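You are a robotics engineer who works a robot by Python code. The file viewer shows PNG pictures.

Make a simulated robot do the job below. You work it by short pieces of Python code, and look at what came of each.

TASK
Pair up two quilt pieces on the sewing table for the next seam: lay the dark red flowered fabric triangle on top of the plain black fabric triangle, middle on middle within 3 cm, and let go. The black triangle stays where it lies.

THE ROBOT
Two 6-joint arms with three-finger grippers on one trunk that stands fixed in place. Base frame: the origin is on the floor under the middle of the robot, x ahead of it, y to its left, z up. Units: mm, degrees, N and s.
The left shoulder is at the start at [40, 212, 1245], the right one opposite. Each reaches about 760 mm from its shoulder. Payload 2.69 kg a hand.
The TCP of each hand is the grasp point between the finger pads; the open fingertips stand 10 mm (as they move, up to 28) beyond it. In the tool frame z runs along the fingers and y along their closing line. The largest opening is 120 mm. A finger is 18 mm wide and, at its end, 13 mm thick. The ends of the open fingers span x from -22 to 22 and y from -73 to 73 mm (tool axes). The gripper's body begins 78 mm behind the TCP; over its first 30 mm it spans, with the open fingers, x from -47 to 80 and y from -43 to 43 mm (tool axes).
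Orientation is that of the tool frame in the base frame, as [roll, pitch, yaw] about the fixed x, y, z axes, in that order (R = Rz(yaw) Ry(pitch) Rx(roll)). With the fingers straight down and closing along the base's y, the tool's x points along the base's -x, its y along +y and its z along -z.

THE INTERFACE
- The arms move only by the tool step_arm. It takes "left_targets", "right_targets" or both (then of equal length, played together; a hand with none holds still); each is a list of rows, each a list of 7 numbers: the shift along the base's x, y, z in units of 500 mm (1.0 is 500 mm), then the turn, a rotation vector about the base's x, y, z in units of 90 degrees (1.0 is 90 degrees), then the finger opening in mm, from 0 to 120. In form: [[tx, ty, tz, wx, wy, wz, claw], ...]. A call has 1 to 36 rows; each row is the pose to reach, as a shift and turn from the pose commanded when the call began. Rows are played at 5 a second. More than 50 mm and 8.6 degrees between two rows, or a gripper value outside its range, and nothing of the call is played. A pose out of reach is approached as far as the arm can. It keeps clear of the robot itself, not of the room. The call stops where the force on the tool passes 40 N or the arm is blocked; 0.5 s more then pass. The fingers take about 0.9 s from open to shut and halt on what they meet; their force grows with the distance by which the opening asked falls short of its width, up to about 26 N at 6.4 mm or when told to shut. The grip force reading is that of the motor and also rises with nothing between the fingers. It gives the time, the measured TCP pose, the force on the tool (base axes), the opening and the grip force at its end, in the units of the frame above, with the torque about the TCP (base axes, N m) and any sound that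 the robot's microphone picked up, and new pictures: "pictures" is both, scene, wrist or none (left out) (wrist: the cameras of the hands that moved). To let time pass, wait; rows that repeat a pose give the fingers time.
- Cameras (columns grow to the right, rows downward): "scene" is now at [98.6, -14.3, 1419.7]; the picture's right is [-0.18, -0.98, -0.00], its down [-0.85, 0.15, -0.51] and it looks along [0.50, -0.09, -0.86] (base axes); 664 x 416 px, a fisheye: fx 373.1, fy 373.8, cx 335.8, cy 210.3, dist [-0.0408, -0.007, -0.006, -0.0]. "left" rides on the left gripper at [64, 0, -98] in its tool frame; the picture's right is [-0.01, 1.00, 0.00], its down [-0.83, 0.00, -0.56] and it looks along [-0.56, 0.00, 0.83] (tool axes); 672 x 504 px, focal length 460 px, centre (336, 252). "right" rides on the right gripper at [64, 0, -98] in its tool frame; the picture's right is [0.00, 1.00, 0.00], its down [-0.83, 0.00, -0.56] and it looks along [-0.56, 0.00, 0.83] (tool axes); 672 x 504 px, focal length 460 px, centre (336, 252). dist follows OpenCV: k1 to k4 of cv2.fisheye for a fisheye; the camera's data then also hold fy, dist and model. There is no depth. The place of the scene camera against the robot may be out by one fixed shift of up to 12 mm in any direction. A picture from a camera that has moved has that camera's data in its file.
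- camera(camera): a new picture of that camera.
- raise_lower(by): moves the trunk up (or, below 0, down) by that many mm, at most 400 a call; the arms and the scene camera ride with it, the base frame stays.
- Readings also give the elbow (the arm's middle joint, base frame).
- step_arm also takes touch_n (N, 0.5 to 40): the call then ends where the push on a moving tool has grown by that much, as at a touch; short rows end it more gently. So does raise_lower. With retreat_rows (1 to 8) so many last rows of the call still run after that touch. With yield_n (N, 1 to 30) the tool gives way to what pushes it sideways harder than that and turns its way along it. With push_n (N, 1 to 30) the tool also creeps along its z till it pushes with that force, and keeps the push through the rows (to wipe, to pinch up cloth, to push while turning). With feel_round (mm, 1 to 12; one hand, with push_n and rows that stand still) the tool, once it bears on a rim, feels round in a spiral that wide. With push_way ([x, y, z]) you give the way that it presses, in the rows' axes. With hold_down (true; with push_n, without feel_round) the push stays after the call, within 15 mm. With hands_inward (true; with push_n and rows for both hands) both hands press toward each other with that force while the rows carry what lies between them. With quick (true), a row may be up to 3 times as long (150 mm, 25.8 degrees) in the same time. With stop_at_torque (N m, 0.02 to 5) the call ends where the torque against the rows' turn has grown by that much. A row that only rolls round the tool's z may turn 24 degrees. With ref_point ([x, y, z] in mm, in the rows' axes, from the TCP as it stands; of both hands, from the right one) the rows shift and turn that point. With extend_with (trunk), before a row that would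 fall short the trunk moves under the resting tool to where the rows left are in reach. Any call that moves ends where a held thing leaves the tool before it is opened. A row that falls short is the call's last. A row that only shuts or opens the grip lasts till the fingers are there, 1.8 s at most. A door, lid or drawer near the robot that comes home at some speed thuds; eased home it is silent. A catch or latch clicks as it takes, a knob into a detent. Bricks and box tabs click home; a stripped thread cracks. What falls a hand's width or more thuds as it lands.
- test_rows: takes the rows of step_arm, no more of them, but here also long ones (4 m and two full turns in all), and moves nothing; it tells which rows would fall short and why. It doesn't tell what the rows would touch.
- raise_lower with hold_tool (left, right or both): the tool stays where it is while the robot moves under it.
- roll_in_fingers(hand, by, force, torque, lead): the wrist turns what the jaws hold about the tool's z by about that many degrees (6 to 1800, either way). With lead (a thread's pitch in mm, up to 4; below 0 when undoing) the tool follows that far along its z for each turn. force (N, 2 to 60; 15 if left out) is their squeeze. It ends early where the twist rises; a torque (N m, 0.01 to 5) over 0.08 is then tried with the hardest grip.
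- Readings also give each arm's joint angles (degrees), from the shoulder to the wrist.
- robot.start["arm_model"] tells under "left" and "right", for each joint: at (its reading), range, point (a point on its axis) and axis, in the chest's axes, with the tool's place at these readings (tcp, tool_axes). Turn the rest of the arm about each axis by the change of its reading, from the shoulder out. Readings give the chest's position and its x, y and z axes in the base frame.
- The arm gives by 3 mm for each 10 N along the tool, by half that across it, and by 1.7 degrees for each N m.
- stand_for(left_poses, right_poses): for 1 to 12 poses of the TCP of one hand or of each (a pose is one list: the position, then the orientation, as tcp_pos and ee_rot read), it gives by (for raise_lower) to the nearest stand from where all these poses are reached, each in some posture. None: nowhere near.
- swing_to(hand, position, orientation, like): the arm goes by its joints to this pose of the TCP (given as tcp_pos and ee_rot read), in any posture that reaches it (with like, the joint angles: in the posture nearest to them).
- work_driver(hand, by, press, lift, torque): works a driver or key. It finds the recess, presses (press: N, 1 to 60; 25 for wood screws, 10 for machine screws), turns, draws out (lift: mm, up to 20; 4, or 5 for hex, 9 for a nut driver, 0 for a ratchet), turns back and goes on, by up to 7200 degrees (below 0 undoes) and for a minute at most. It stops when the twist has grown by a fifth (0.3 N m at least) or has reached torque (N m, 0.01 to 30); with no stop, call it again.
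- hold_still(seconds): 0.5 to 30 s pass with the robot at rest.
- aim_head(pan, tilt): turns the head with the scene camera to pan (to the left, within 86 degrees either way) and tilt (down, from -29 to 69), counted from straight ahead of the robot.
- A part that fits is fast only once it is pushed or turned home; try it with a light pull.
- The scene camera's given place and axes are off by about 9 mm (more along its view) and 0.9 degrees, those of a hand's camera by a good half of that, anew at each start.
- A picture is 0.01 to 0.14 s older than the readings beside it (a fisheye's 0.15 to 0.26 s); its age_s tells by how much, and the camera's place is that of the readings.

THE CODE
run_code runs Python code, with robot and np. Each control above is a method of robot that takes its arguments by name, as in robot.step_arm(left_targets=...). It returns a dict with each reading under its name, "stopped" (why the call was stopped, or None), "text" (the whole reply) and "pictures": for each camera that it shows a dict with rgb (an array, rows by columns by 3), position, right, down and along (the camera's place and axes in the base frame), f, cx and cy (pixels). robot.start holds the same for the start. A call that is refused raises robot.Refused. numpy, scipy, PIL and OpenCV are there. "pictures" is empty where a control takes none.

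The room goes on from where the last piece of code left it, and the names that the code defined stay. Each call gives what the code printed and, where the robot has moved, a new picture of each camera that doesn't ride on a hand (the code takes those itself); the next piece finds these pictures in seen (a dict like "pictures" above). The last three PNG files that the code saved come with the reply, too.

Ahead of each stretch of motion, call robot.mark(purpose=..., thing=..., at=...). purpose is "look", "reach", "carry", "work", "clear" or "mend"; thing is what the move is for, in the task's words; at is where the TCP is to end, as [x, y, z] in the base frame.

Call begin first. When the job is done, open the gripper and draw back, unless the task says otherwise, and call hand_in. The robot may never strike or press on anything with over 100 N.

Request:
begin()

```text
The code runs in /workdir/runs/start0.
clock: 0.0
left_tcp_pos: [551.2, 211.9, 944.8]
left_ee_rot: [179.9, -0.1, 180.0]
left_wrist_force: [0.6, -0.1, -0.4]
left_wrist_torque: [-0.02, -0.01, 0.03]
left_width: 120.0
left_grip_force: 0.0
left_joint angles: [62.7, 0.0, 0.0, 41.3, 0.0, -104.0, 0.0]
left_elbow: [313.5, 210.6, 1136.8]
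right_tcp_pos: [276.5, -331.5, 946.0]
right_ee_rot: [-180.0, 0.0, -180.0]
right_wrist_force: [-0.4, -0.5, -1.0]
right_wrist_torque: [-0.02, 0.0, 0.02]
right_width: 120.2
right_grip_force: 0.1
right_joint angles: [-42.9, 131.3, 0.0, 131.1, 81.4, -33.8, 62.6]
right_elbow: [191.6, -429.8, 1369.5]
trunk travel left (down, up): [-373.0, 125.0]
chest position: [0.6, -1.1, 1245.9]
chest axes: [[1.0, -0.0002, -0.0002], [0.0002, 1.0, 0.0001], [0.0002, -0.0001, 1.0]]
head pan, tilt: [-10.2, 59.6]
at 0 s; pictures: scene
```

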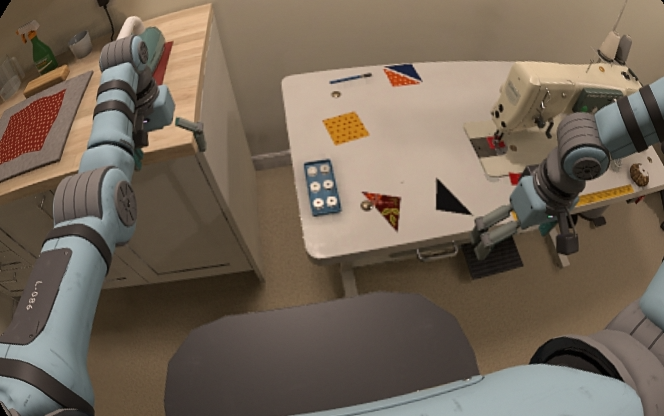

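```python
from PIL import Image
import cv2
s=robot.start
print(s.keys())
p=s['pictures']['scene']
print({k:v for k,v in p.items() if k!='rgb'})
im=Image.fromarray(p['rgb'])
im.crop((270,40,580,290)).resize((1240,1000),Image.BICUBIC).save('a.png')
r=robot.camera(camera='right')
pr=r['pictures']['right']
print({k:v for k,v in pr.items() if k!='rgb'})
Image.fromarray(pr['rgb']).save('b.png')
im.crop((345,165,485,245)).resize((1260,720),Image.BICUBIC).save('c.png')
print(s['arm_model'])
```

```text
dict_keys(['stopped', 'text', 'clock', 'left_tcp_pos', 'left_ee_rot', 'left_wrist_force', 'left_wrist_torque', 'left_width', 'left_grip_force', 'left_joint angles', 'left_elbow', 'right_tcp_pos', 'right_ee_rot', 'right_wrist_force', 'right_wrist_torque', 'right_width', 'right_grip_force', 'right_joint angles', 'right_elbow', 'trunk travel left (down, up)', 'chest position', 'chest axes', 'head pan, tilt', 'pictures', 'arm_model'])
{'position': array([  98.6,  -14.3, 1419.7]), 'right': array([-1.778e-01, -9.841e-01, -1.000e-04]), 'down': array([-0.8493,  0.1535, -0.5051]), 'along': array([ 0.4971, -0.0898, -0.863 ]), 'f': 373.1, 'cx': 335.8, 'cy': 210.3, 'fy': 373.8, 'dist': array([-0.0408, -0.007 , -0.006 , -0.    ]), 'model': 'fisheye', 'age_s': 0.171}
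{'position': array([ 213.5, -329.4, 1044.7]), 'right': array([-5.3e-03,  1.0e+00,  8.0e-04]), 'down': array([0.8314, 0.004 , 0.5556]), 'along': array([ 0.5556,  0.0036, -0.8314]), 'f': 459.8, 'cx': 336.0, 'cy': 252.0, 'age_s': 0.126}
{'left': {'at': [62.67, -0.01, 0.0, 41.33, -0.03, -104.0, -0.03], 'range': [[-66.0, 170.0], [-23.0, 147.0], [0.0, 0.0], [2.0, 144.0], [-164.0, 164.0], [-115.0, 115.0], [-172.0, 172.0]], 'point': [[39.7, 147.5, 0.1], [39.7, 212.2, 0.1], [117.9, 212.2, -40.3], [312.9, 212.1, -109.8], [393.8, 212.1, -118.2], [551.4, 212.1, -78.8], [551.4, 212.1, -133.8]], 'axis': [[0.0, -1.0, 0.0001], [0.4589, 0.0001, 0.8885], [0.0, 0.0, 0.0], [-0.0001, -1.0, 0.0002], [-0.9702, 0.0001, -0.2422], [0.0, -1.0, -0.0003], [-0.0002, -0.0003, 1.0]], 'slides': [False, False, False, False, False, False, False], 'tcp': [551.4, 212.2, -299.2], 'tool_axes': [[-1.0, 0.0006, -0.0002], [0.0006, 1.0, 0.0003], [0.0002, 0.0003, -1.0]]}, 'right': {'at': [-42.95, 131.33, 0.0, 131.09, 81.39, -33.76, 62.57], 'range': [[-66.0, 170.0], [-23.0, 147.0], [0.0, 0.0], [2.0, 144.0], [-164.0, 164.0], [-115.0, 115.0], [-172.0, 172.0]], 'point': [[39.7, -147.3, 0.1], [39.7, -211.9, 0.1], [79.3, -278.0, 42.7], [191.9, -432.0, 123.0], [234.2, -410.0, 57.2], [275.8, -329.9, -77.9], [275.8, -329.9, -132.9]], 'axis': [[0.0, -1.0, 0.0001], [-0.7321, 0.0001, 0.6812], [0.0, 0.0, 0.0], [0.5115, 0.6605, 0.5497], [0.2562, 0.4934, -0.8312], [0.8875, -0.4607, 0.0001], [0.0002, 0.0002, -1.0]], 'slides': [False, False, False, False, False, False, False], 'tcp': [275.9, -329.8, -298.3], 'tool_axes': [[-1.0, 0.0, -0.0002], [0.0, 1.0, 0.0002], [0.0002, 0.0002, -1.0]]}}
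at 0 s; pictures: a.png, b.png, c.png
```

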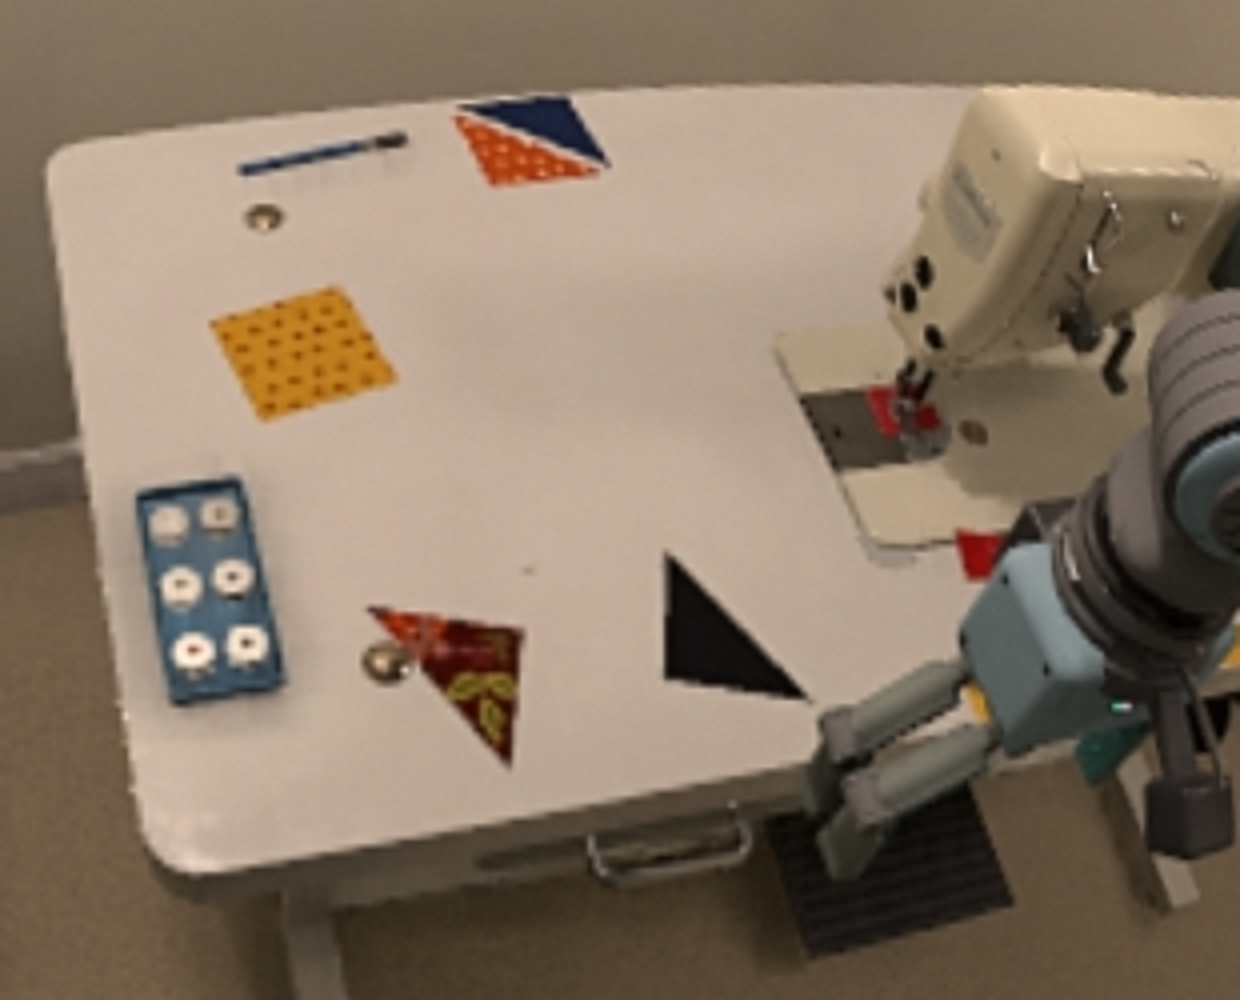

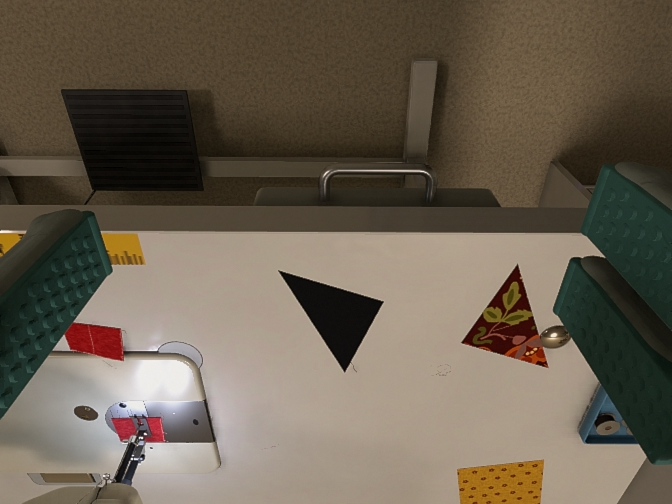

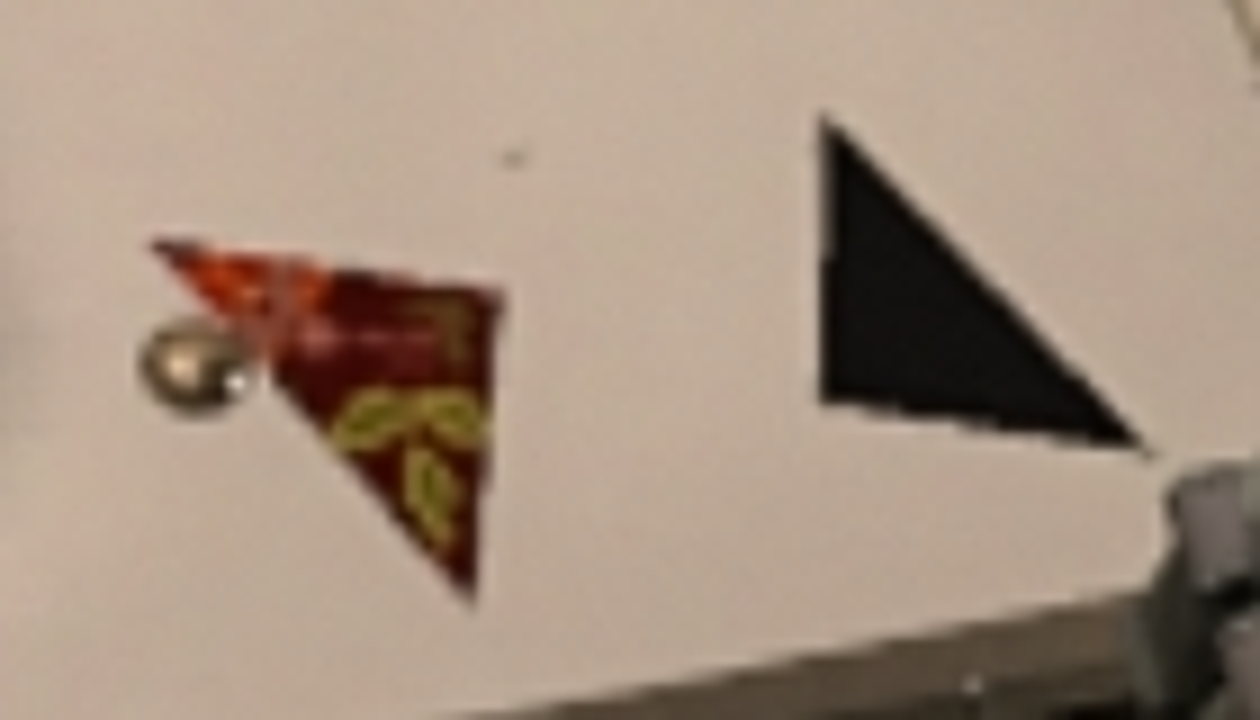

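```python
def ray(p,u,v):
    if p.get('model')=='fisheye':
        K=np.array([[p['f'],0,p['cx']],[0,p['fy'],p['cy']],[0,0,1]])
        x,y=cv2.fisheye.undistortPoints(np.array([[[u,v]]],float),K,np.array(p['dist'],float)).ravel()
    else:
        x=(u-p['cx'])/p['f'];y=(v-p['cy'])/p['f']
    d=x*np.array(p['right'])+y*np.array(p['down'])+np.array(p['along'])
    return np.array(p['position'],float),d/np.linalg.norm(d)
def onz(p,u,v,z):
    o,d=ray(p,u,v);return o+d*(z-o[2])/d[2]
def tri(obs):
    A=np.zeros((3,3));b=np.zeros(3);rs=[]
    for p,u,v in obs:
        o,d=ray(p,u,v);M=np.eye(3)-np.outer(d,d);A+=M;b+=M@o;rs.append((o,M))
    x=np.linalg.solve(A,b)
    return x,[np.linalg.norm(M@(x-o)) for o,M in rs]
np.set_printoptions(precision=1,suppress=True)
def c(u,v): return (345+u/9-0.5,165+v/9-0.5)
pts={'r_right':(c(505,288),(461,342.5)),'r_near':(c(474,610),(517.5,263.5)),'r_left':(c(143,241),(548.5,367.5)),
'b_right':(c(822,402),(384,301.5)),'b_far':(c(822,110),(345,372.5)),'b_rt':(c(1150,452),(278,270)),'dome':(c(195,367),(555,336.5))}
for k,(a,b) in pts.items():
    print(k,*tri([(p,*a),(pr,*b)]))
Image.fromarray(pr['rgb']).crop((260,240,600,400)).resize((1360,640),Image.BICUBIC).save('a.png')
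```

```text
r_right [ 485.3 -223.1  768.2] [np.float64(2.5223708329538304), np.float64(2.522370832953688)]
r_near [ 405.9 -193.9  766.9] [np.float64(2.376013534333635), np.float64(2.3760135343336892)]
r_left [ 513.7 -142.6  768.1] [np.float64(3.403494395920515), np.float64(3.403494395920566)]
b_right [ 442.4 -289.6  767.3] [np.float64(2.4049279420018297), np.float64(2.4049279420019483)]
b_far [ 523.  -317.9  766.6] [np.float64(3.2169202968881416), np.float64(3.216920296888278)]
b_rt [ 418.7 -371.3  758.7] [np.float64(2.432135507552088), np.float64(2.4321355075521693)]
dome [ 477.9 -146.7  767.7] [np.float64(2.935034224710856), np.float64(2.9350342247109107)]
at 0 s; pictures: a.png
```

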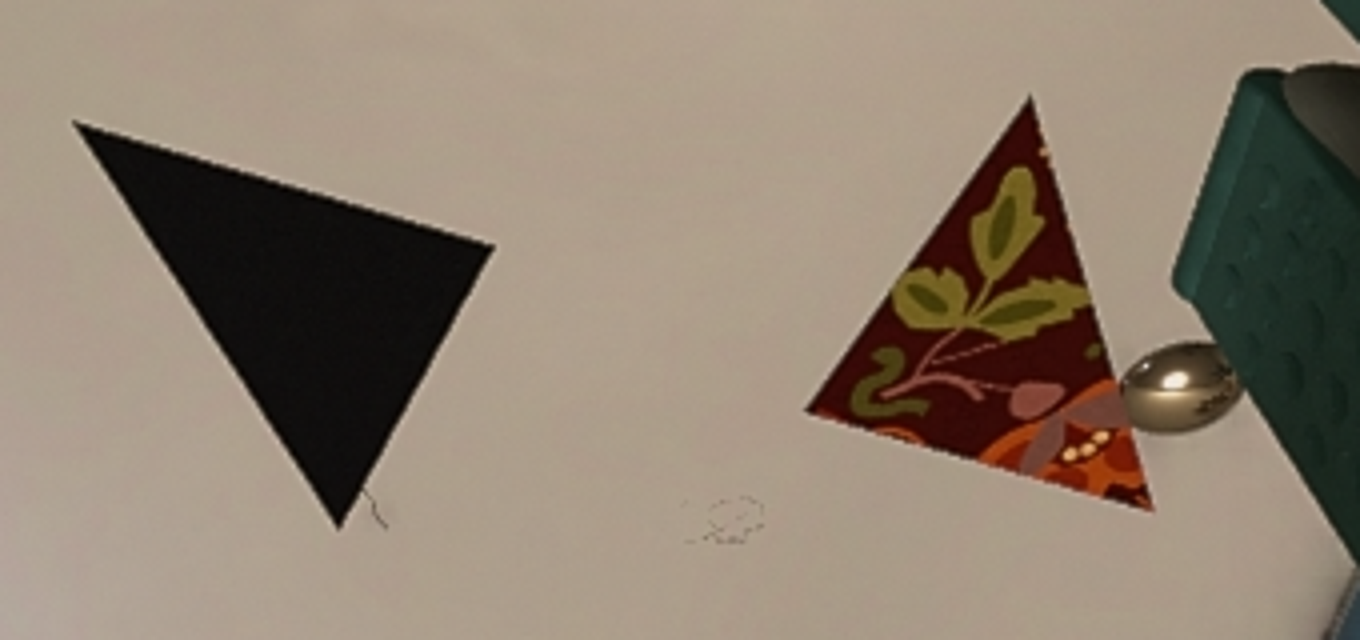

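```python
from scipy.spatial.transform import Rotation as Ro
ZT=766.
R0=np.array([onz(pr,*pts[k][1],ZT) for k in('r_right','r_near','r_left')])
B0=np.array([onz(pr,*pts[k][1],ZT) for k in('b_right','b_far','b_rt')])
def frame(T):
    m=(T[1]+T[2])/2;u=T[2]-T[1];u[2]=0;u/=np.linalg.norm(u);n=np.array([-u[1],u[0],0])
    if n@(m-T[0])<0:n=-n
    return m,u,n,np.degrees(np.arctan2(n[1],n[0]))
for T in(R0,B0):
    print(T,T.mean(0),[round(np.linalg.norm(T[i]-T[(i+1)%3]),1) for i in range(3)],frame(T))
def rows(dp,rv,w0,w1,n,ease=True):
    out=[]
    for i in range(1,n+1):
        t=i/n;s_=(1-np.cos(np.pi*t))/2 if ease else t
        out.append([*(np.array(dp)*s_/500),*(np.array(rv)*s_/90),w0+(w1-w0)*t])
    return [[float(x) for x in r] for r in out]
P0=np.array(s['right_tcp_pos'])
m,u,n,a=frame(R0);G=m-29*n
mb,ub,nb,ab=frame(B0);H=mb-29*nb
def row(P,yaw,w):return [float(x) for x in [*((np.array(P)-P0)/500),0,0,yaw/90,w]]
y0=a-90
for sg in(1,-1):
    rr=[row([G[0],G[1],850],y0,60),row([G[0],G[1],790],y0,28),row([G[0],G[1],850],y0,0)]
    for t in(.25,.5,.75,1):
        Q=G+(H-G)*t;rr.append(row([Q[0],Q[1],850],y0+sg*180*t,0))
    rr.append(row([H[0],H[1],790],y0+sg*180,0))
    print(sg,robot.test_rows(right_targets=rr)['text'])
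```

```text
[[ 490.6 -222.7  766. ]
 [ 409.4 -193.5  766. ]
 [ 520.6 -141.3  766. ]] [ 473.5 -185.8  766. ] [np.float64(86.4), np.float64(122.9), np.float64(86.8)] (array([ 465. , -167.4,  766. ]), array([0.9, 0.4, 0. ]), array([-0.4,  0.9,  0. ]), np.float64(115.15334472457316))
[[ 446.3 -290.2  766. ]
 [ 527.8 -319.6  766. ]
 [ 416.2 -371.5  766. ]] [ 463.4 -327.1  766. ] [np.float64(86.6), np.float64(123.1), np.float64(86.7)] (array([ 472. , -345.5,  766. ]), array([-0.9, -0.4,  0. ]), array([ 0.4, -0.9,  0. ]), np.float64(-65.03956902375364))
1 right hand would fall short: row 1, 2, 3, 4, 5, 6, 7, 8 (row 1: joint 2 at its end (1 is at the shoulder); short by 222.0 mm and 21.0 degrees; another posture of the arm reaches the last pose; with extend_with the robot looks for a place from which the rows are in reach)
-1 right hand would fall short: row 1, 2, 3, 4, 5, 6, 7, 8 (row 1: joint 2 at its end (1 is at the shoulder); short by 222.0 mm and 21.0 degrees; another posture of the arm reaches the last pose; with extend_with the robot looks for a place from which the rows are in reach)
at 0 s; pictures: scene
```

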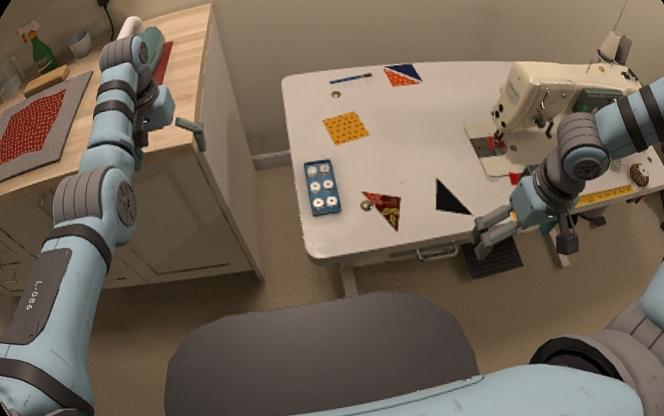

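```python
from scipy.optimize import least_squares
CH=np.array(s['chest position'])
def fk(hand,q,full=False):
    M=s['arm_model'][hand];R=np.eye(3);t=np.zeros(3);P=[]
    for i in range(7):
        ax=np.array(M['axis'][i]);pt=np.array(M['point'][i]);P.append(R@pt+t+CH)
        if np.linalg.norm(ax)<.5:continue
        Ri=Ro.from_rotvec(ax/np.linalg.norm(ax)*np.radians(q[i]-M['at'][i])).as_matrix()
        t=R@(pt-Ri@pt)+t;R=R@Ri
    pos=R@np.array(M['tcp'])+t+CH;Rt=R@np.array(M['tool_axes']).T
    return (pos,Rt,np.array(P)) if full else (pos,Rt)
def Rdown(yaw):return Ro.from_euler('xyz',[180,0,180+yaw],degrees=True).as_matrix()
IDX=[0,1,3,4,5,6]
def ik1(hand,P,Rt,q0):
    rg=np.array(s['arm_model'][hand]['range'])[IDX]
    def f(x):
        q=np.zeros(7);q[IDX]=x;a,b=fk(hand,q)
        return np.r_[a-P,300*Ro.from_matrix(b@Rt.T).as_rotvec()]
    r=least_squares(f,np.clip(np.array(q0)[IDX],rg[:,0]+.01,rg[:,1]-.01),bounds=(rg[:,0],rg[:,1]),max_nfev=60)
    q=np.zeros(7);q[IDX]=r.x;return q,np.linalg.norm(r.fun)
def ik(hand,P,Rt,N=20):
    rg=np.array(s['arm_model'][hand]['range']);rng=np.random.default_rng(0);S=[]
    for _ in range(N):
        q,e=ik1(hand,np.array(P),Rt,rng.uniform(rg[:,0],rg[:,1]))
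        if e<.5 and not any(np.abs(q-x).max()<2 for x in S):S.append(q)
    return S
print(fk('right',s['right_joint angles'],True))
for hand in('right','left'):
  for nm,P,yw in(('hover',[G[0],G[1],860],y0),('grasp',[G[0],G[1],785],y0),('place',[H[0],H[1],785],y0+180)):
    for q in ik(hand,P,Rdown(yw)):print(hand,nm,q,fk(hand,q,True)[2][3])
```

```text
(array([ 276.6, -331. ,  947.8]), array([[-1.,  0.,  0.],
       [ 0.,  1.,  0.],
       [-0.,  0., -1.]]), array([[  40.3, -148.4, 1246. ],
       [  40.3, -213. , 1246. ],
       [  79.8, -279.1, 1288.6],
       [ 192.3, -433.2, 1368.9],
       [ 234.7, -411.2, 1303.2],
       [ 276.4, -331. , 1168.2],
       [ 276.4, -331. , 1113.2]]))
right hover [  37.8   -2.8    0.    70.4   -2.3 -108.3  -24.2] [ 241.9 -198.9 1031.8]
right grasp [ 36.8  -2.4   0.   54.4  -1.9 -91.2 -23.7] [ 238.  -200.6 1028.1]
at 0 s; pictures: none, as the robot has not moved
```

```python
q0=np.array(s['right_joint angles'])
qn=np.array([37.8,-2.8,0,70.4,-2.3,-108.3,-24.2])
for yw in(y0,y0-90,y0+90,y0-45,y0+45,y0-180,y0+135,y0-135):
    for nm,P in(('hover',[G[0],G[1],860]),('g',[G[0],G[1],785]),('ph',[H[0],H[1],850]),('p',[H[0],H[1],785])):
        qq=qn.copy();qq[6]=-yw
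        q,e=ik1('right',np.array(P),Rdown(yw),qq);print(round(yw),nm,q,round(e,1))
for t in np.linspace(0,1,11):
    a_,b_,P=fk('right',q0+(qn-q0)*t,True)
    print(round(t,1),'tcp',a_,'z',np.round(b_[:,2],2),'wrist',P[5],'elbow',P[3],'cam',a_+b_@[64,0,-98])
print('needle',tri([(p,497,143),(pr,141,428)]))
print('machine head', [onz(p,514,63,z) for z in(950,1000,1050)],[onz(p,531,79,z) for z in(950,1000,1050)])
print('table corners',onz(p,312,256,ZT),onz(p,283,78,ZT),'tray',onz(p,341,211,ZT),onz(p,331,163,ZT))
```

```text
25 hover [  37.8   -2.8    0.    70.4   -2.3 -108.3  -24.2] 0.0
25 g [ 36.8  -2.4   0.   54.4  -1.9 -91.2 -23.7] 0.0
25 ph [  34.8   15.5    0.    70.8   13.2 -106.2  -30.4] 0.0
25 p [ 34.1  13.7   0.   56.8  11.4 -91.6 -32.6] 0.0
-65 hover [  37.8   -2.8    0.    70.5   -2.3 -108.3   65.8] 0.0
-65 g [ 36.8  -2.5   0.   54.4  -2.  -91.2  66.3] 0.0
-65 ph [  34.8   15.5    0.    70.8   13.2 -106.2   59.6] 0.0
-65 p [ 34.1  13.7   0.   56.8  11.3 -91.7  57.4] 0.0
115 hover [  37.9   -2.8    0.    70.4   -2.3 -108.3 -114.2] 0.0
115 g [  36.8   -2.4    0.    54.3   -2.   -91.2 -113.7] 0.0
115 ph [  34.8   15.5    0.    70.7   13.2 -106.2 -120.4] 0.0
115 p [  34.1   13.7    0.    56.8   11.3  -91.6 -122.6] 0.0
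-20 hover [  37.8   -2.8    0.    70.5   -2.3 -108.3   20.8] 0.0
-20 g [ 36.8  -2.4   0.   54.4  -2.  -91.2  21.3] 0.0
-20 ph [  34.8   15.5    0.    70.8   13.2 -106.2   14.6] 0.0
-20 p [ 34.1  13.7   0.   56.8  11.4 -91.7  12.4] 0.0
70 hover [  37.8   -2.8    0.    70.4   -2.3 -108.3  -69.2] 0.0
70 g [ 36.8  -2.4   0.   54.3  -1.9 -91.2 -68.7] 0.0
70 ph [  34.8   15.5    0.    70.7   13.2 -106.2  -75.4] 0.0
70 p [ 34.1  13.7   0.   56.8  11.3 -91.6 -77.6] 0.0
-155 hover [  37.8   -2.8    0.    70.4   -2.3 -108.3  155.8] 0.0
-155 g [ 36.8  -2.5   0.   54.3  -2.  -91.2 156.3] 0.0
-155 ph [  34.8   15.5    0.    70.8   13.2 -106.2  149.6] 0.0
-155 p [ 34.1  13.7   0.   56.8  11.3 -91.6 147.4] 0.0
160 hover [  37.9   -2.8    0.    70.4   -2.3 -108.3 -159.2] 0.0
160 g [  36.8   -2.5    0.    54.3   -2.   -91.2 -158.7] 0.0
160 ph [  34.8   15.5    0.    70.7   13.2 -106.2 -165.4] 0.0
160 p [  34.1   13.7    0.    56.8   11.3  -91.6 -167.6] 0.0
-110 hover [  37.8   -2.8    0.    70.4   -2.3 -108.3  110.8] 0.0
-110 g [ 36.8  -2.5   0.   54.4  -2.  -91.2 111.3] 0.0
-110 ph [  34.8   15.5    0.    70.8   13.2 -106.2  104.6] 0.0
-110 p [ 34.1  13.7   0.   56.8  11.3 -91.7 102.4] 0.0
0.0 tcp [ 276.6 -331.   947.8] z [ 0.  0. -1.] wrist [ 276.4 -331.  1168.2] elbow [ 192.3 -433.2 1368.9] cam [ 212.5 -330.9 1045.7]
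0.1 tcp [ 329.6 -382.7  962.7] z [ 0.2 -0.1 -1. ] wrist [ 284.5 -371.1 1178.1] elbow [ 141.4 -472.1 1342.8] cam [ 247.  -380.  1045.4]
0.2 tcp [ 364.6 -437.7  974.5] z [ 0.3 -0.1 -0.9] wrist [ 286.4 -408.4 1178.5] elbow [  98.1 -496.8 1299.1] cam [ 270.  -428.1 1042.8]
0.3 tcp [ 382.8 -487.5  974.9] z [ 0.4 -0.2 -0.9] wrist [ 286.6 -438.8 1167.2] elbow [  68.3 -506.1 1242.4] cam [ 282.6 -468.7 1032.4]
0.4 tcp [ 390.  -522.6  959.1] z [ 0.5 -0.3 -0.8] wrist [ 290.3 -457.9 1144.7] elbow [  56.  -499.4 1179.4] cam [ 289.2 -494.8 1011.6]
0.5 tcp [ 394.5 -534.1  927.8] z [ 0.4 -0.3 -0.8] wrist [ 302.3 -461.6 1114.4] elbow [  62.4 -477.1 1117.6] cam [ 296.4 -500.5  982.1]
0.6 tcp [ 403.5 -516.1  888.3] z [ 0.3 -0.3 -0.9] wrist [ 325.5 -446.7 1082.4] elbow [  85.7 -440.4 1064.5] cam [ 309.8 -482.3  949.9]
0.7 tcp [ 420.2 -467.3  851.9] z [ 0.3 -0.2 -0.9] wrist [ 359.7 -411.7 1056.4] elbow [ 122.  -391.2 1026.3] cam [ 332.1 -440.7  924.2]
0.8 tcp [ 442.7 -391.4  830.2] z [ 0.2 -0.2 -1. ] wrist [ 401.5 -356.3 1043.8] elbow [ 165.  -332.4 1007.4] cam [ 361.5 -379.3  913.6]
0.9 tcp [ 464.4 -296.5  831.8] z [ 0.1 -0.1 -1. ] wrist [ 443.8 -282.3 1050.8] elbow [ 207.3 -267.  1009.6] cam [ 392.9 -303.8  924.2]
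1.0 tcp [ 477.  -193.4  859.6] z [-0.  0. -1.] wrist [ 477.2 -193.6 1080. ] elbow [ 241.7 -198.7 1031.7] cam [ 419.2 -220.7  957.7]
needle (array([ 585.4, -505.9,  780.5]), [np.float64(1.9756354763952098), np.float64(1.975635476395225)])
machine head [array([ 690. , -548.6,  950. ]), array([ 627.1, -491.7, 1000. ]), array([ 564.1, -434.8, 1050. ])] [array([ 631.7, -564.7,  950. ]), array([ 575. , -506.1, 1000. ]), array([ 518.2, -447.5, 1050. ])]
table corners [384.  -19.7 766. ] [915.5 -14.2 766. ] tray [471.6 -92.4 766. ] [595.8 -93.4 766. ]
at 0 s; pictures: none, as the robot has not moved
```

```python
Gh=G-5*u
robot.mark(purpose='reach',thing='dark red flowered fabric triangle',at=[float(Gh[0]),float(Gh[1]),792.])
r=robot.swing_to(hand='right',position=[float(Gh[0]),float(Gh[1]),872.],orientation=[180.,0.,float(y0-180)],like=[38,-2.8,0,73,-2.3,-111,-24])
print(r['text'])
p1=robot.camera(camera='right')['pictures']['right']
Image.fromarray(p1['rgb']).resize((1344,1008),Image.BICUBIC).save('a.png')
```

```text
clock: 3.7
left_tcp_pos: [551.4, 211.7, 944.7]
left_ee_rot: [179.9, -0.1, 179.9]
left_wrist_force: [0.1, 0.7, 0.5]
left_wrist_torque: [-0.01, -0.03, 0.0]
left_width: 120.0
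left_grip_force: 0.2
left_joint angles: [62.8, 0.0, 0.0, 41.0, -0.1, -103.8, 0.0]
left_elbow: [312.7, 210.6, 1135.5]
right_tcp_pos: [471.5, -194.9, 871.2]
right_ee_rot: [179.9, -0.2, -155.1]
right_wrist_force: [0.1, 0.5, -0.1]
right_wrist_torque: [-0.01, -0.01, 0.0]
right_width: 120.2
right_grip_force: 0.1
right_joint angles: [37.6, -2.5, 0.0, 73.8, -2.2, -111.6, -24.3]
right_elbow: [242.3, -199.9, 1030.5]
trunk travel left (down, up): [-373.0, 125.0]
chest position: [0.6, -1.2, 1246.1]
chest axes: [[1.0, 0.0, -0.0002], [0.0, 1.0, 0.0002], [0.0002, -0.0002, 1.0]]
head pan, tilt: [-10.2, 59.6]
at 4 s; pictures: scene, a.png
```

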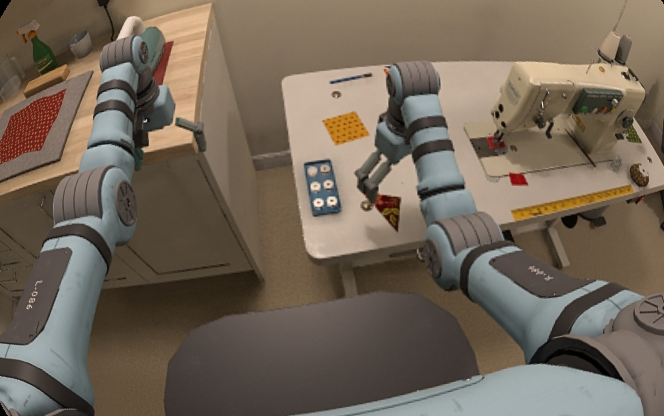

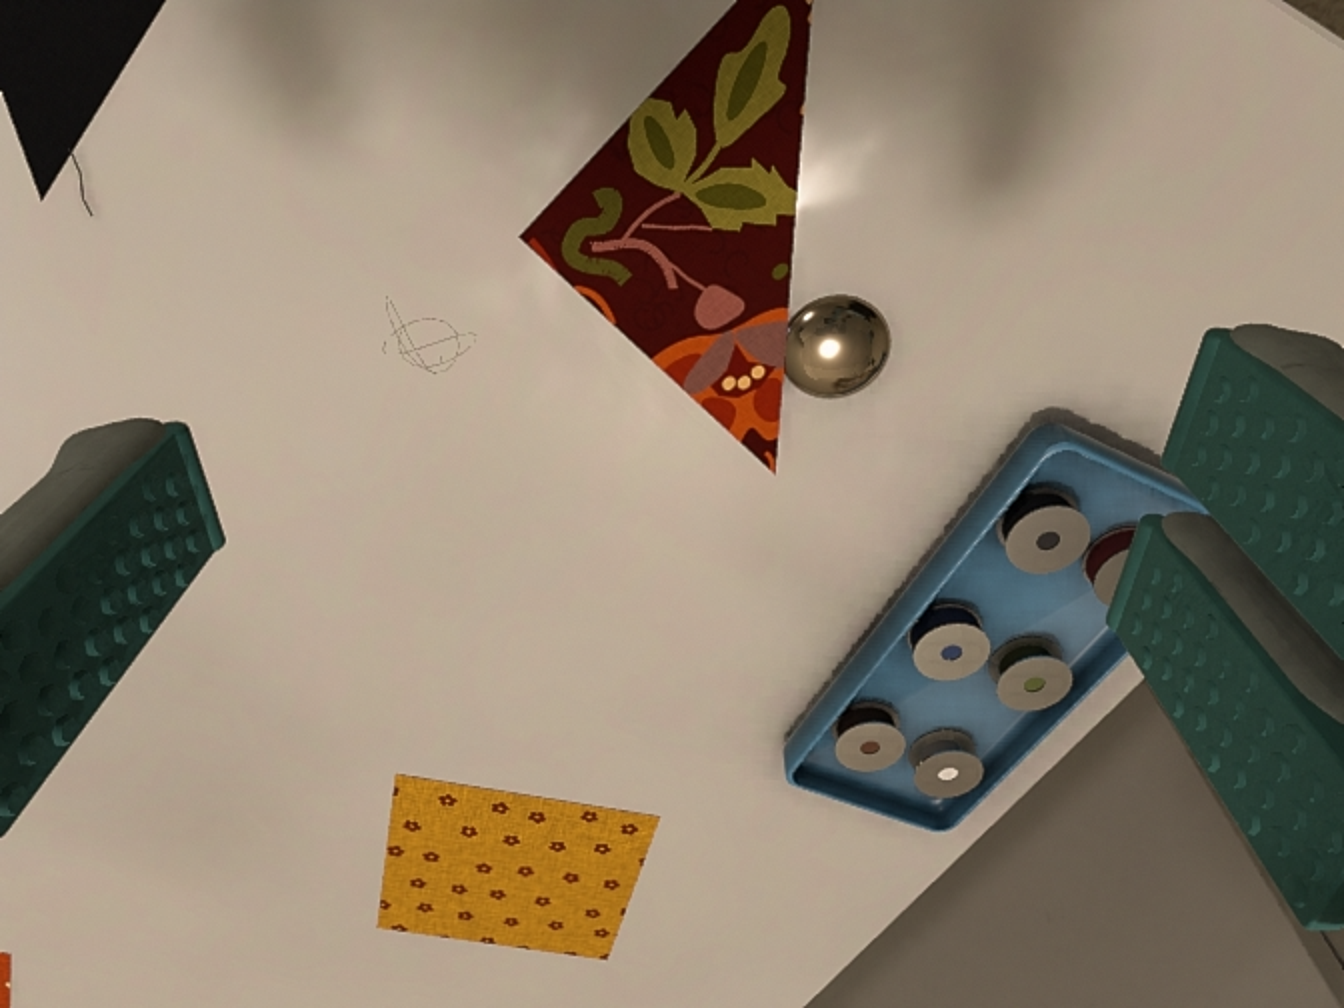

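```python
def h(u,v):return(u/2-.25,v/2-.25)
q1={'r_right':h(518,236),'r_left':h(776,475),'b_far':h(42,201),'dome':h(837,346)}
for k,v in q1.items():
    print(k,*tri([(pr,*pts[k][1]),(p1,*v)]),onz(p1,*v,766),onz(p1,*v,772))
print('yellow',tri([(pr,457.5,469),(p1,*h(396,773))]),tri([(pr,543.5,460.5),(p1,*h(660,817))]))
print('hyp',onz(p1,*h(813,0),769),'leg',onz(p1,*h(738,0),769))
print({k:v for k,v in p1.items() if k!='rgb'})
def proj(p,X):
    d=np.array(X)-p['position'];z=d@p['along'];return np.array([p['cx']+p['f']*(d@p['right'])/z,p['cy']+p['f']*(d@p['down'])/z])
Rt=Ro.from_euler('xyz',r['right_ee_rot'],degrees=True).as_matrix();T=np.array(r['right_tcp_pos'])
for X in([9,-60,10],[-9,-60,10],[22,60,10],[4,60,10],[-4,60,10],[-22,60,10]):print(X,2*proj(p1,T+Rt@X))
```

```text
r_right [ 484.  -225.7  773. ] [np.float64(0.37949589077372736), np.float64(0.3794958907737378)] [ 486.7 -226.2  766. ] [ 484.5 -226.   772. ]
r_left [ 513.8 -145.9  772.3] [np.float64(0.41118053943659094), np.float64(0.4111805394365755)] [ 517.1 -143.9  766. ] [ 514.1 -146.2  772. ]
b_far [ 520.4 -319.7  772.4] [np.float64(0.15130769180338238), np.float64(0.1513076918033737)] [ 523.7 -322.7  766. ] [ 520.5 -319.8  772. ]
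dome [ 476.9 -150.4  772.8] [np.float64(0.27205959142472214), np.float64(0.27205959142469505)] [ 479.1 -148.2  766. ] [ 477.2 -150.4  772. ]
yellow (array([ 657.1, -202.9,  777.9]), [np.float64(0.16023440774380504), np.float64(0.16023440774372416)]) (array([ 638.6, -120.8,  780.1]), [np.float64(0.08737733279897644), np.float64(0.08737733279898448)])
hyp [ 418.4 -190.4  769. ] leg [ 424.5 -203.4  769. ]
{'position': array([ 414.7, -222.2,  970. ]), 'right': array([-0.4,  0.9,  0. ]), 'down': array([0.8, 0.4, 0.6]), 'along': array([ 0.5,  0.2, -0.8]), 'f': 459.8, 'cx': 336.0, 'cy': 252.0, 'age_s': 0.106}
[9, -60, 10] [216.8 386.1]
[-9, -60, 10] [251.  500.8]
[22, 60, 10] [1162.6  296.5]
[4, 60, 10] [1122.1  424.9]
[-4, 60, 10] [1106.1  475.4]
[-22, 60, 10] [1073.9  577.3]
at 4 s; pictures: none, as the robot has not moved
```

```python
ZT=772.
R1=np.array([onz(p1,*q1['r_right'],ZT),onz(pr,*pts['r_near'][1],ZT),onz(p1,*q1['r_left'],ZT)])
B1=np.array([onz(pr,*pts[k][1],ZT) for k in('b_right','b_far','b_rt')])
m,u,n,a=frame(R1);print(R1,m,a,B1)
G=m-29.5*n-2.5*u
cur=np.array(r['right_tcp_pos'])
r=robot.step_arm(right_targets=rows([G[0]-cur[0],G[1]-cur[1],810-cur[2]],[0,0,0],120,32,6),pictures='wrist')
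def show(r):print(r['stopped'],{k[6:]:r[k] for k in r if k.startswith('right_')})
show(r)
p2=r['pictures']['right']
Image.fromarray(p2['rgb']).resize((1344,1008),Image.BICUBIC).save('a.png')
```

```text
[[ 484.5 -226.   772. ]
 [ 405.1 -196.4  772. ]
 [ 514.1 -146.2  772. ]] [ 459.6 -171.3  772. ] 114.75575943140164 [[ 441.3 -291.1  772. ]
 [ 521.  -319.8  772. ]
 [ 411.8 -370.6  772. ]]
None {'tcp_pos': [470.6, -200.7, 811.4], 'ee_rot': [-179.9, -0.3, -155.0], 'wrist_force': [0.1, -0.8, -0.2], 'wrist_torque': [0.01, 0.02, -0.02], 'width': 32.4, 'grip_force': 0.0, 'joint angles': [35.2, -1.7, 0.0, 63.6, -1.6, -99.0, -24.2], 'elbow': [230.4, -203.4, 1024.4]}
at 5 s; pictures: scene, a.png
```

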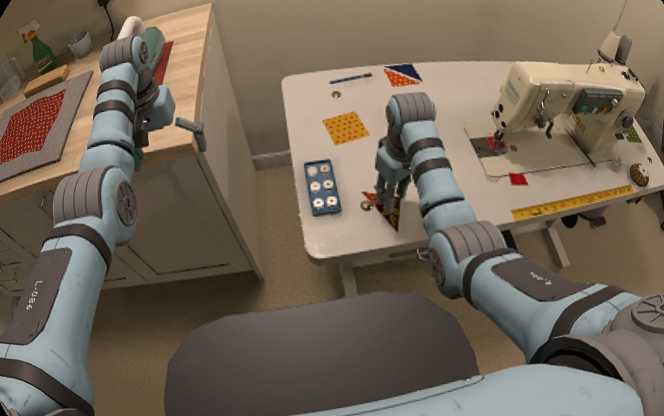

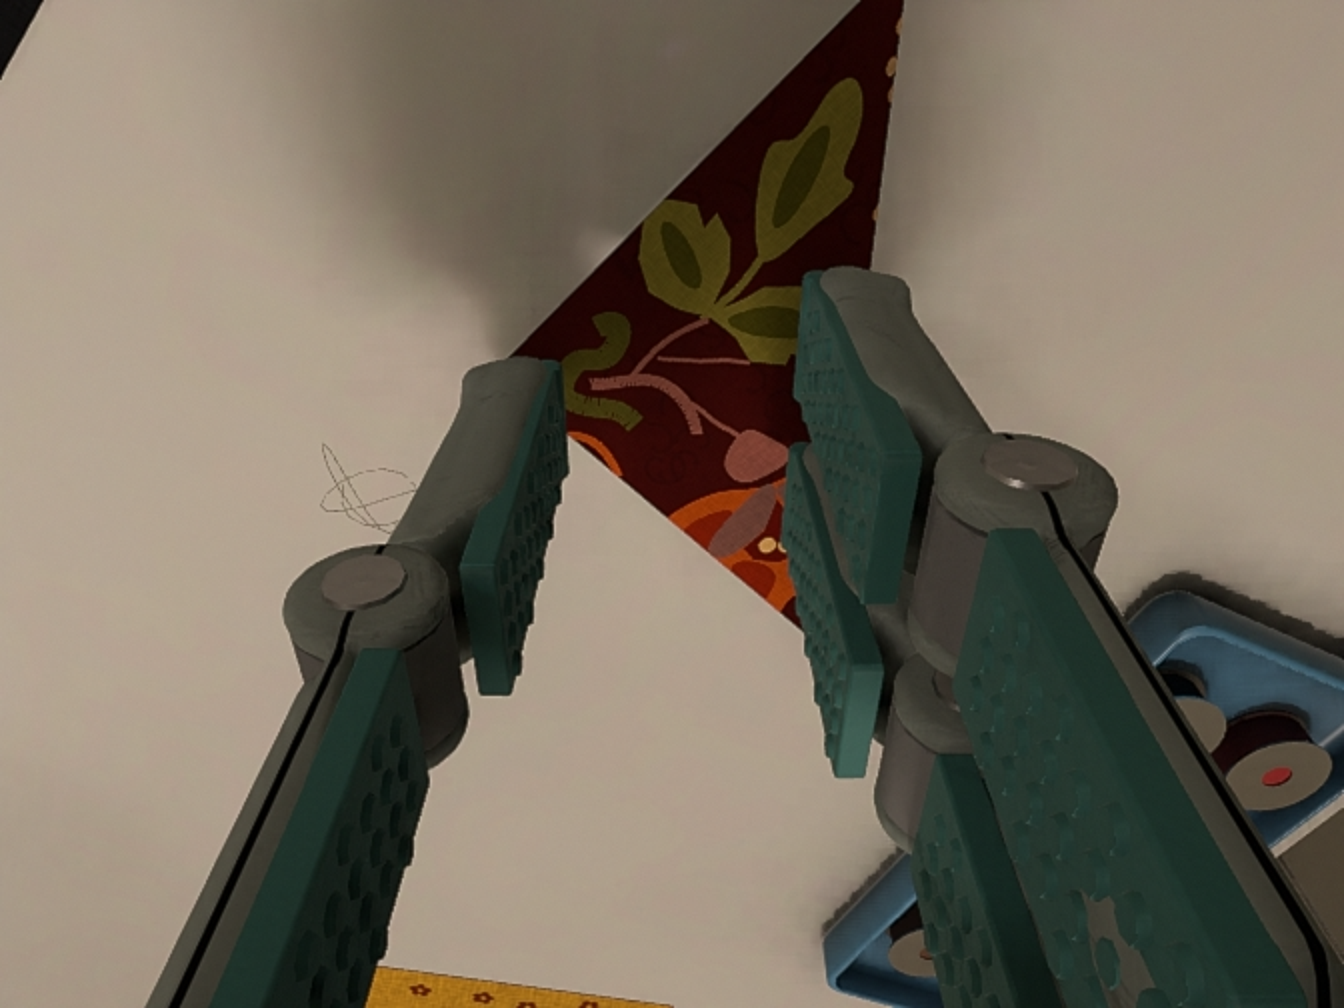

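```python
for a_,b_ in(((680,195),(707,318)),((388,297),(323,445)),((592,246),(591,383))):print(tri([(p1,*h(*a_)),(p2,*h(*b_))]))
r=robot.step_arm(right_targets=rows([0,0,-30],[0,0,0],32,32,12,ease=False),touch_n=2.5,pictures='wrist')
show(r)
p3=r['pictures']['right']
Image.fromarray(p3['rgb']).resize((1344,1008),Image.BICUBIC).save('a.png')
```

```text
(array([ 462. , -197.7,  770.3]), [np.float64(0.24437978468368785), np.float64(0.24437978468356333)])
(array([ 510.6, -247.5,  770.8]), [np.float64(0.3771455387200867), np.float64(0.37714553872014883)])
(array([ 479.6, -210.4,  771.9]), [np.float64(0.3854525433637334), np.float64(0.38545254336381984)])
stopped in row 10 (right hand): the force on the tool changed by as much as was asked; the commanded pose now lies on the row's line, as far along as the tool got {'tcp_pos': [472.0, -200.6, 790.4], 'ee_rot': [-179.9, -0.2, -155.0], 'wrist_force': [-0.1, 0.1, 0.7], 'wrist_torque': [0.02, 0.0, -0.01], 'width': 32.4, 'grip_force': 0.1, 'joint angles': [35.2, -1.6, 0.0, 58.5, -1.5, -93.9, -24.2], 'elbow': [231.3, -201.8, 1020.5]}
at 8 s; pictures: scene, a.png
```

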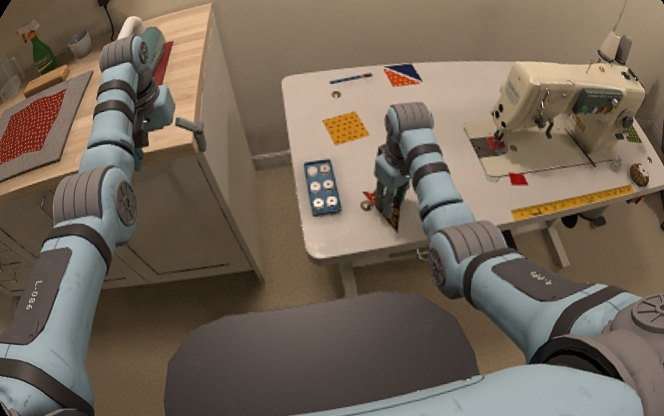

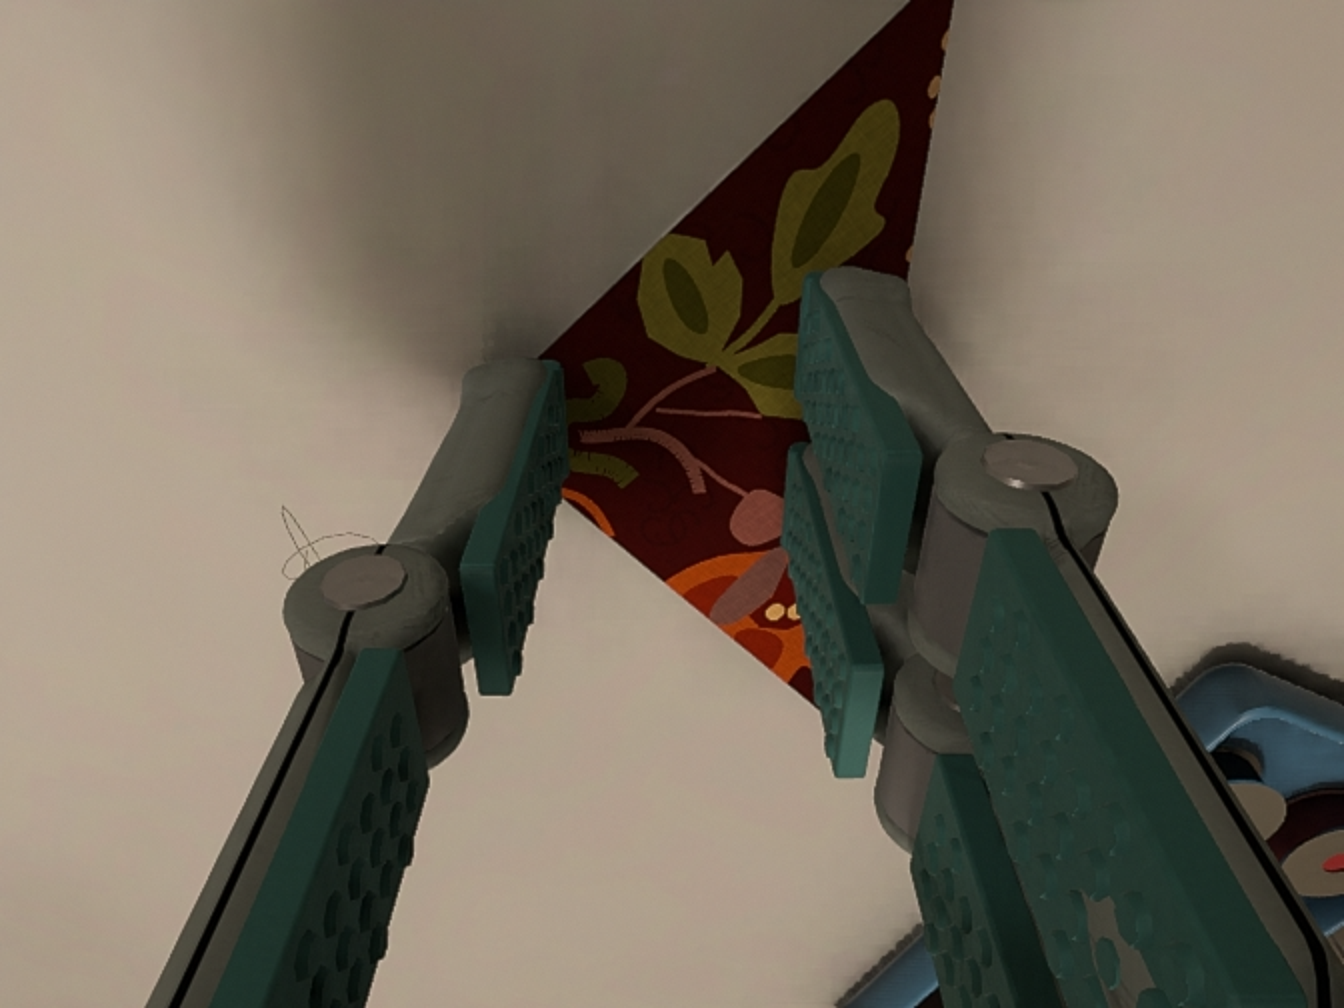

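```python
Z=[0]*6
r=robot.step_arm(right_targets=[Z+[32]]*3+[Z+[w] for w in(22,12,0,0)],push_n=8,pictures='wrist')
show(r)
p4=r['pictures']['right']
Image.fromarray(p4['rgb']).resize((1344,1008),Image.BICUBIC).save('a.png')
```

```text
None {'tcp_pos': [471.3, -200.1, 787.1], 'ee_rot': [180.0, 0.2, -154.9], 'wrist_force': [0.7, -0.1, 6.8], 'mean force': [-0.45, 0.0, 7.5], 'wrist_torque': [-0.06, 0.03, 0.01], 'width': 1.5, 'grip_force': 25.9, 'joint angles': [35.1, -1.5, 0.0, 58.2, -1.1, -93.1, -24.2], 'elbow': [229.6, -204.8, 1023.2]}
at 20 s; pictures: scene, a.png
```

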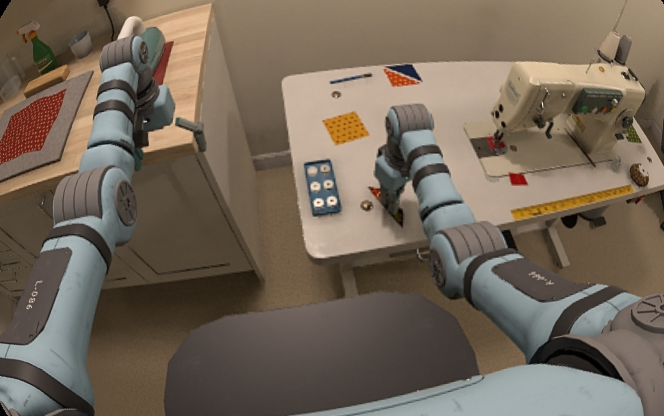

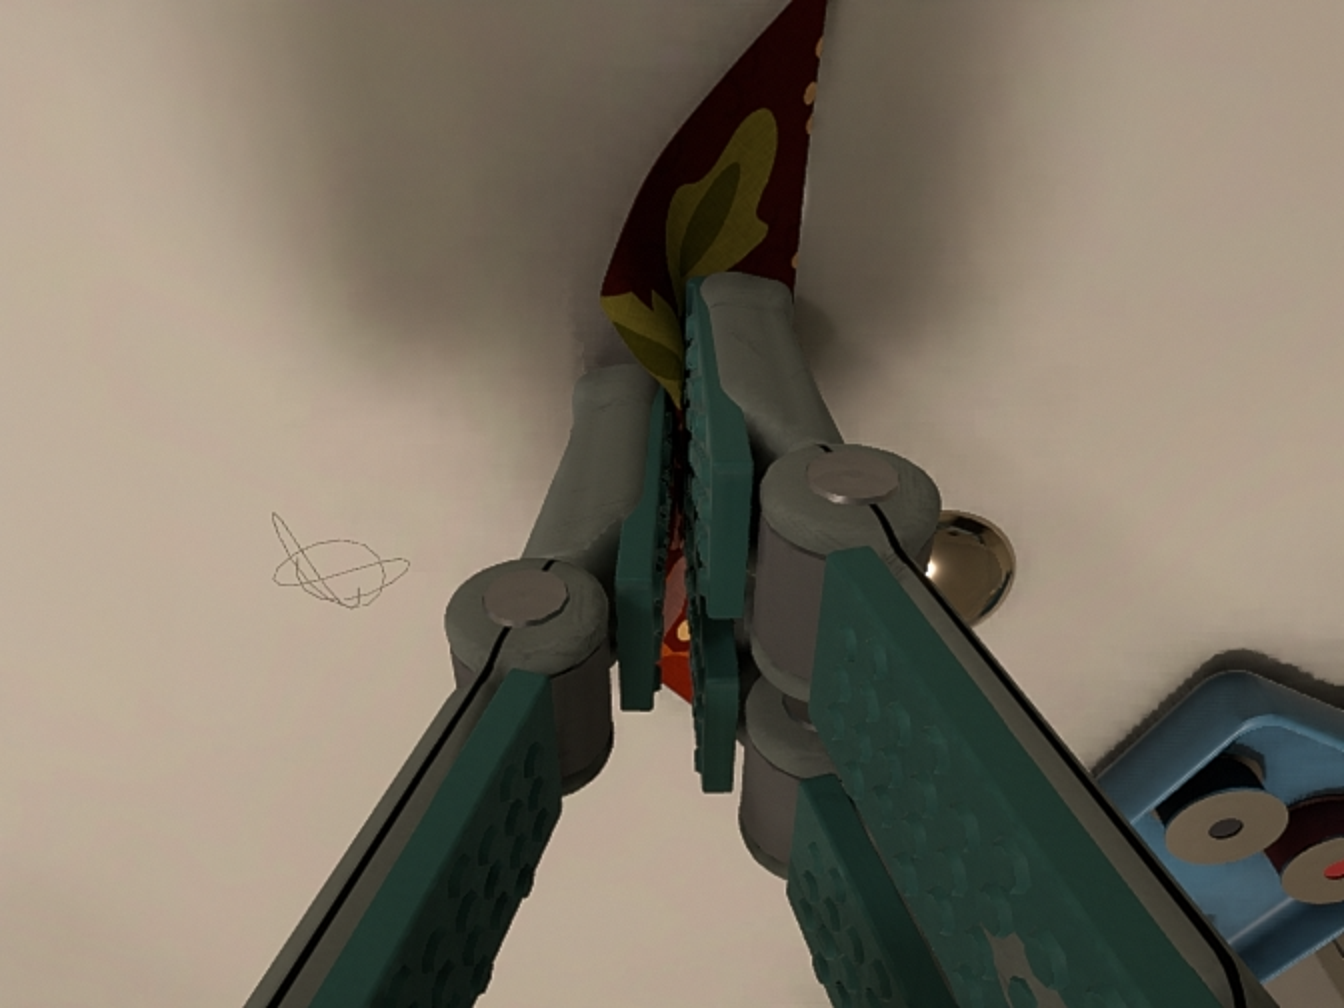

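```python
mb,ub,nb,ab=frame(B1)
Gt=np.array(r['right_tcp_pos'])
off_u=(Gt-m)@u;off_n=(Gt-m)@n
H=mb+off_n*nb+off_u*ub
print(off_u,off_n,H,ab-a)
robot.mark(purpose='carry',thing='dark red flowered fabric triangle',at=[float(H[0]),float(H[1]),792.])
r=robot.step_arm(right_targets=rows([0,0,48],[0,0,0],0,0,4),pictures='wrist')
show(r)
p5=r['pictures']['right']
Image.fromarray(p5['rgb']).resize((1344,1008),Image.BICUBIC).save('a.png')
```

```text
-1.4544347123152754 -31.025486292016097 [ 454.6 -316.5  772. ] -179.79532845515524
None {'tcp_pos': [470.7, -200.4, 830.7], 'ee_rot': [179.9, 0.1, -154.9], 'wrist_force': [-0.4, 0.5, 0.1], 'wrist_torque': [-0.01, -0.01, -0.01], 'width': 1.5, 'grip_force': 26.0, 'joint angles': [35.1, -1.6, 0.0, 68.5, -1.3, -103.6, -24.4], 'elbow': [229.6, -204.8, 1023.2]}
at 21 s; pictures: scene, a.png
```

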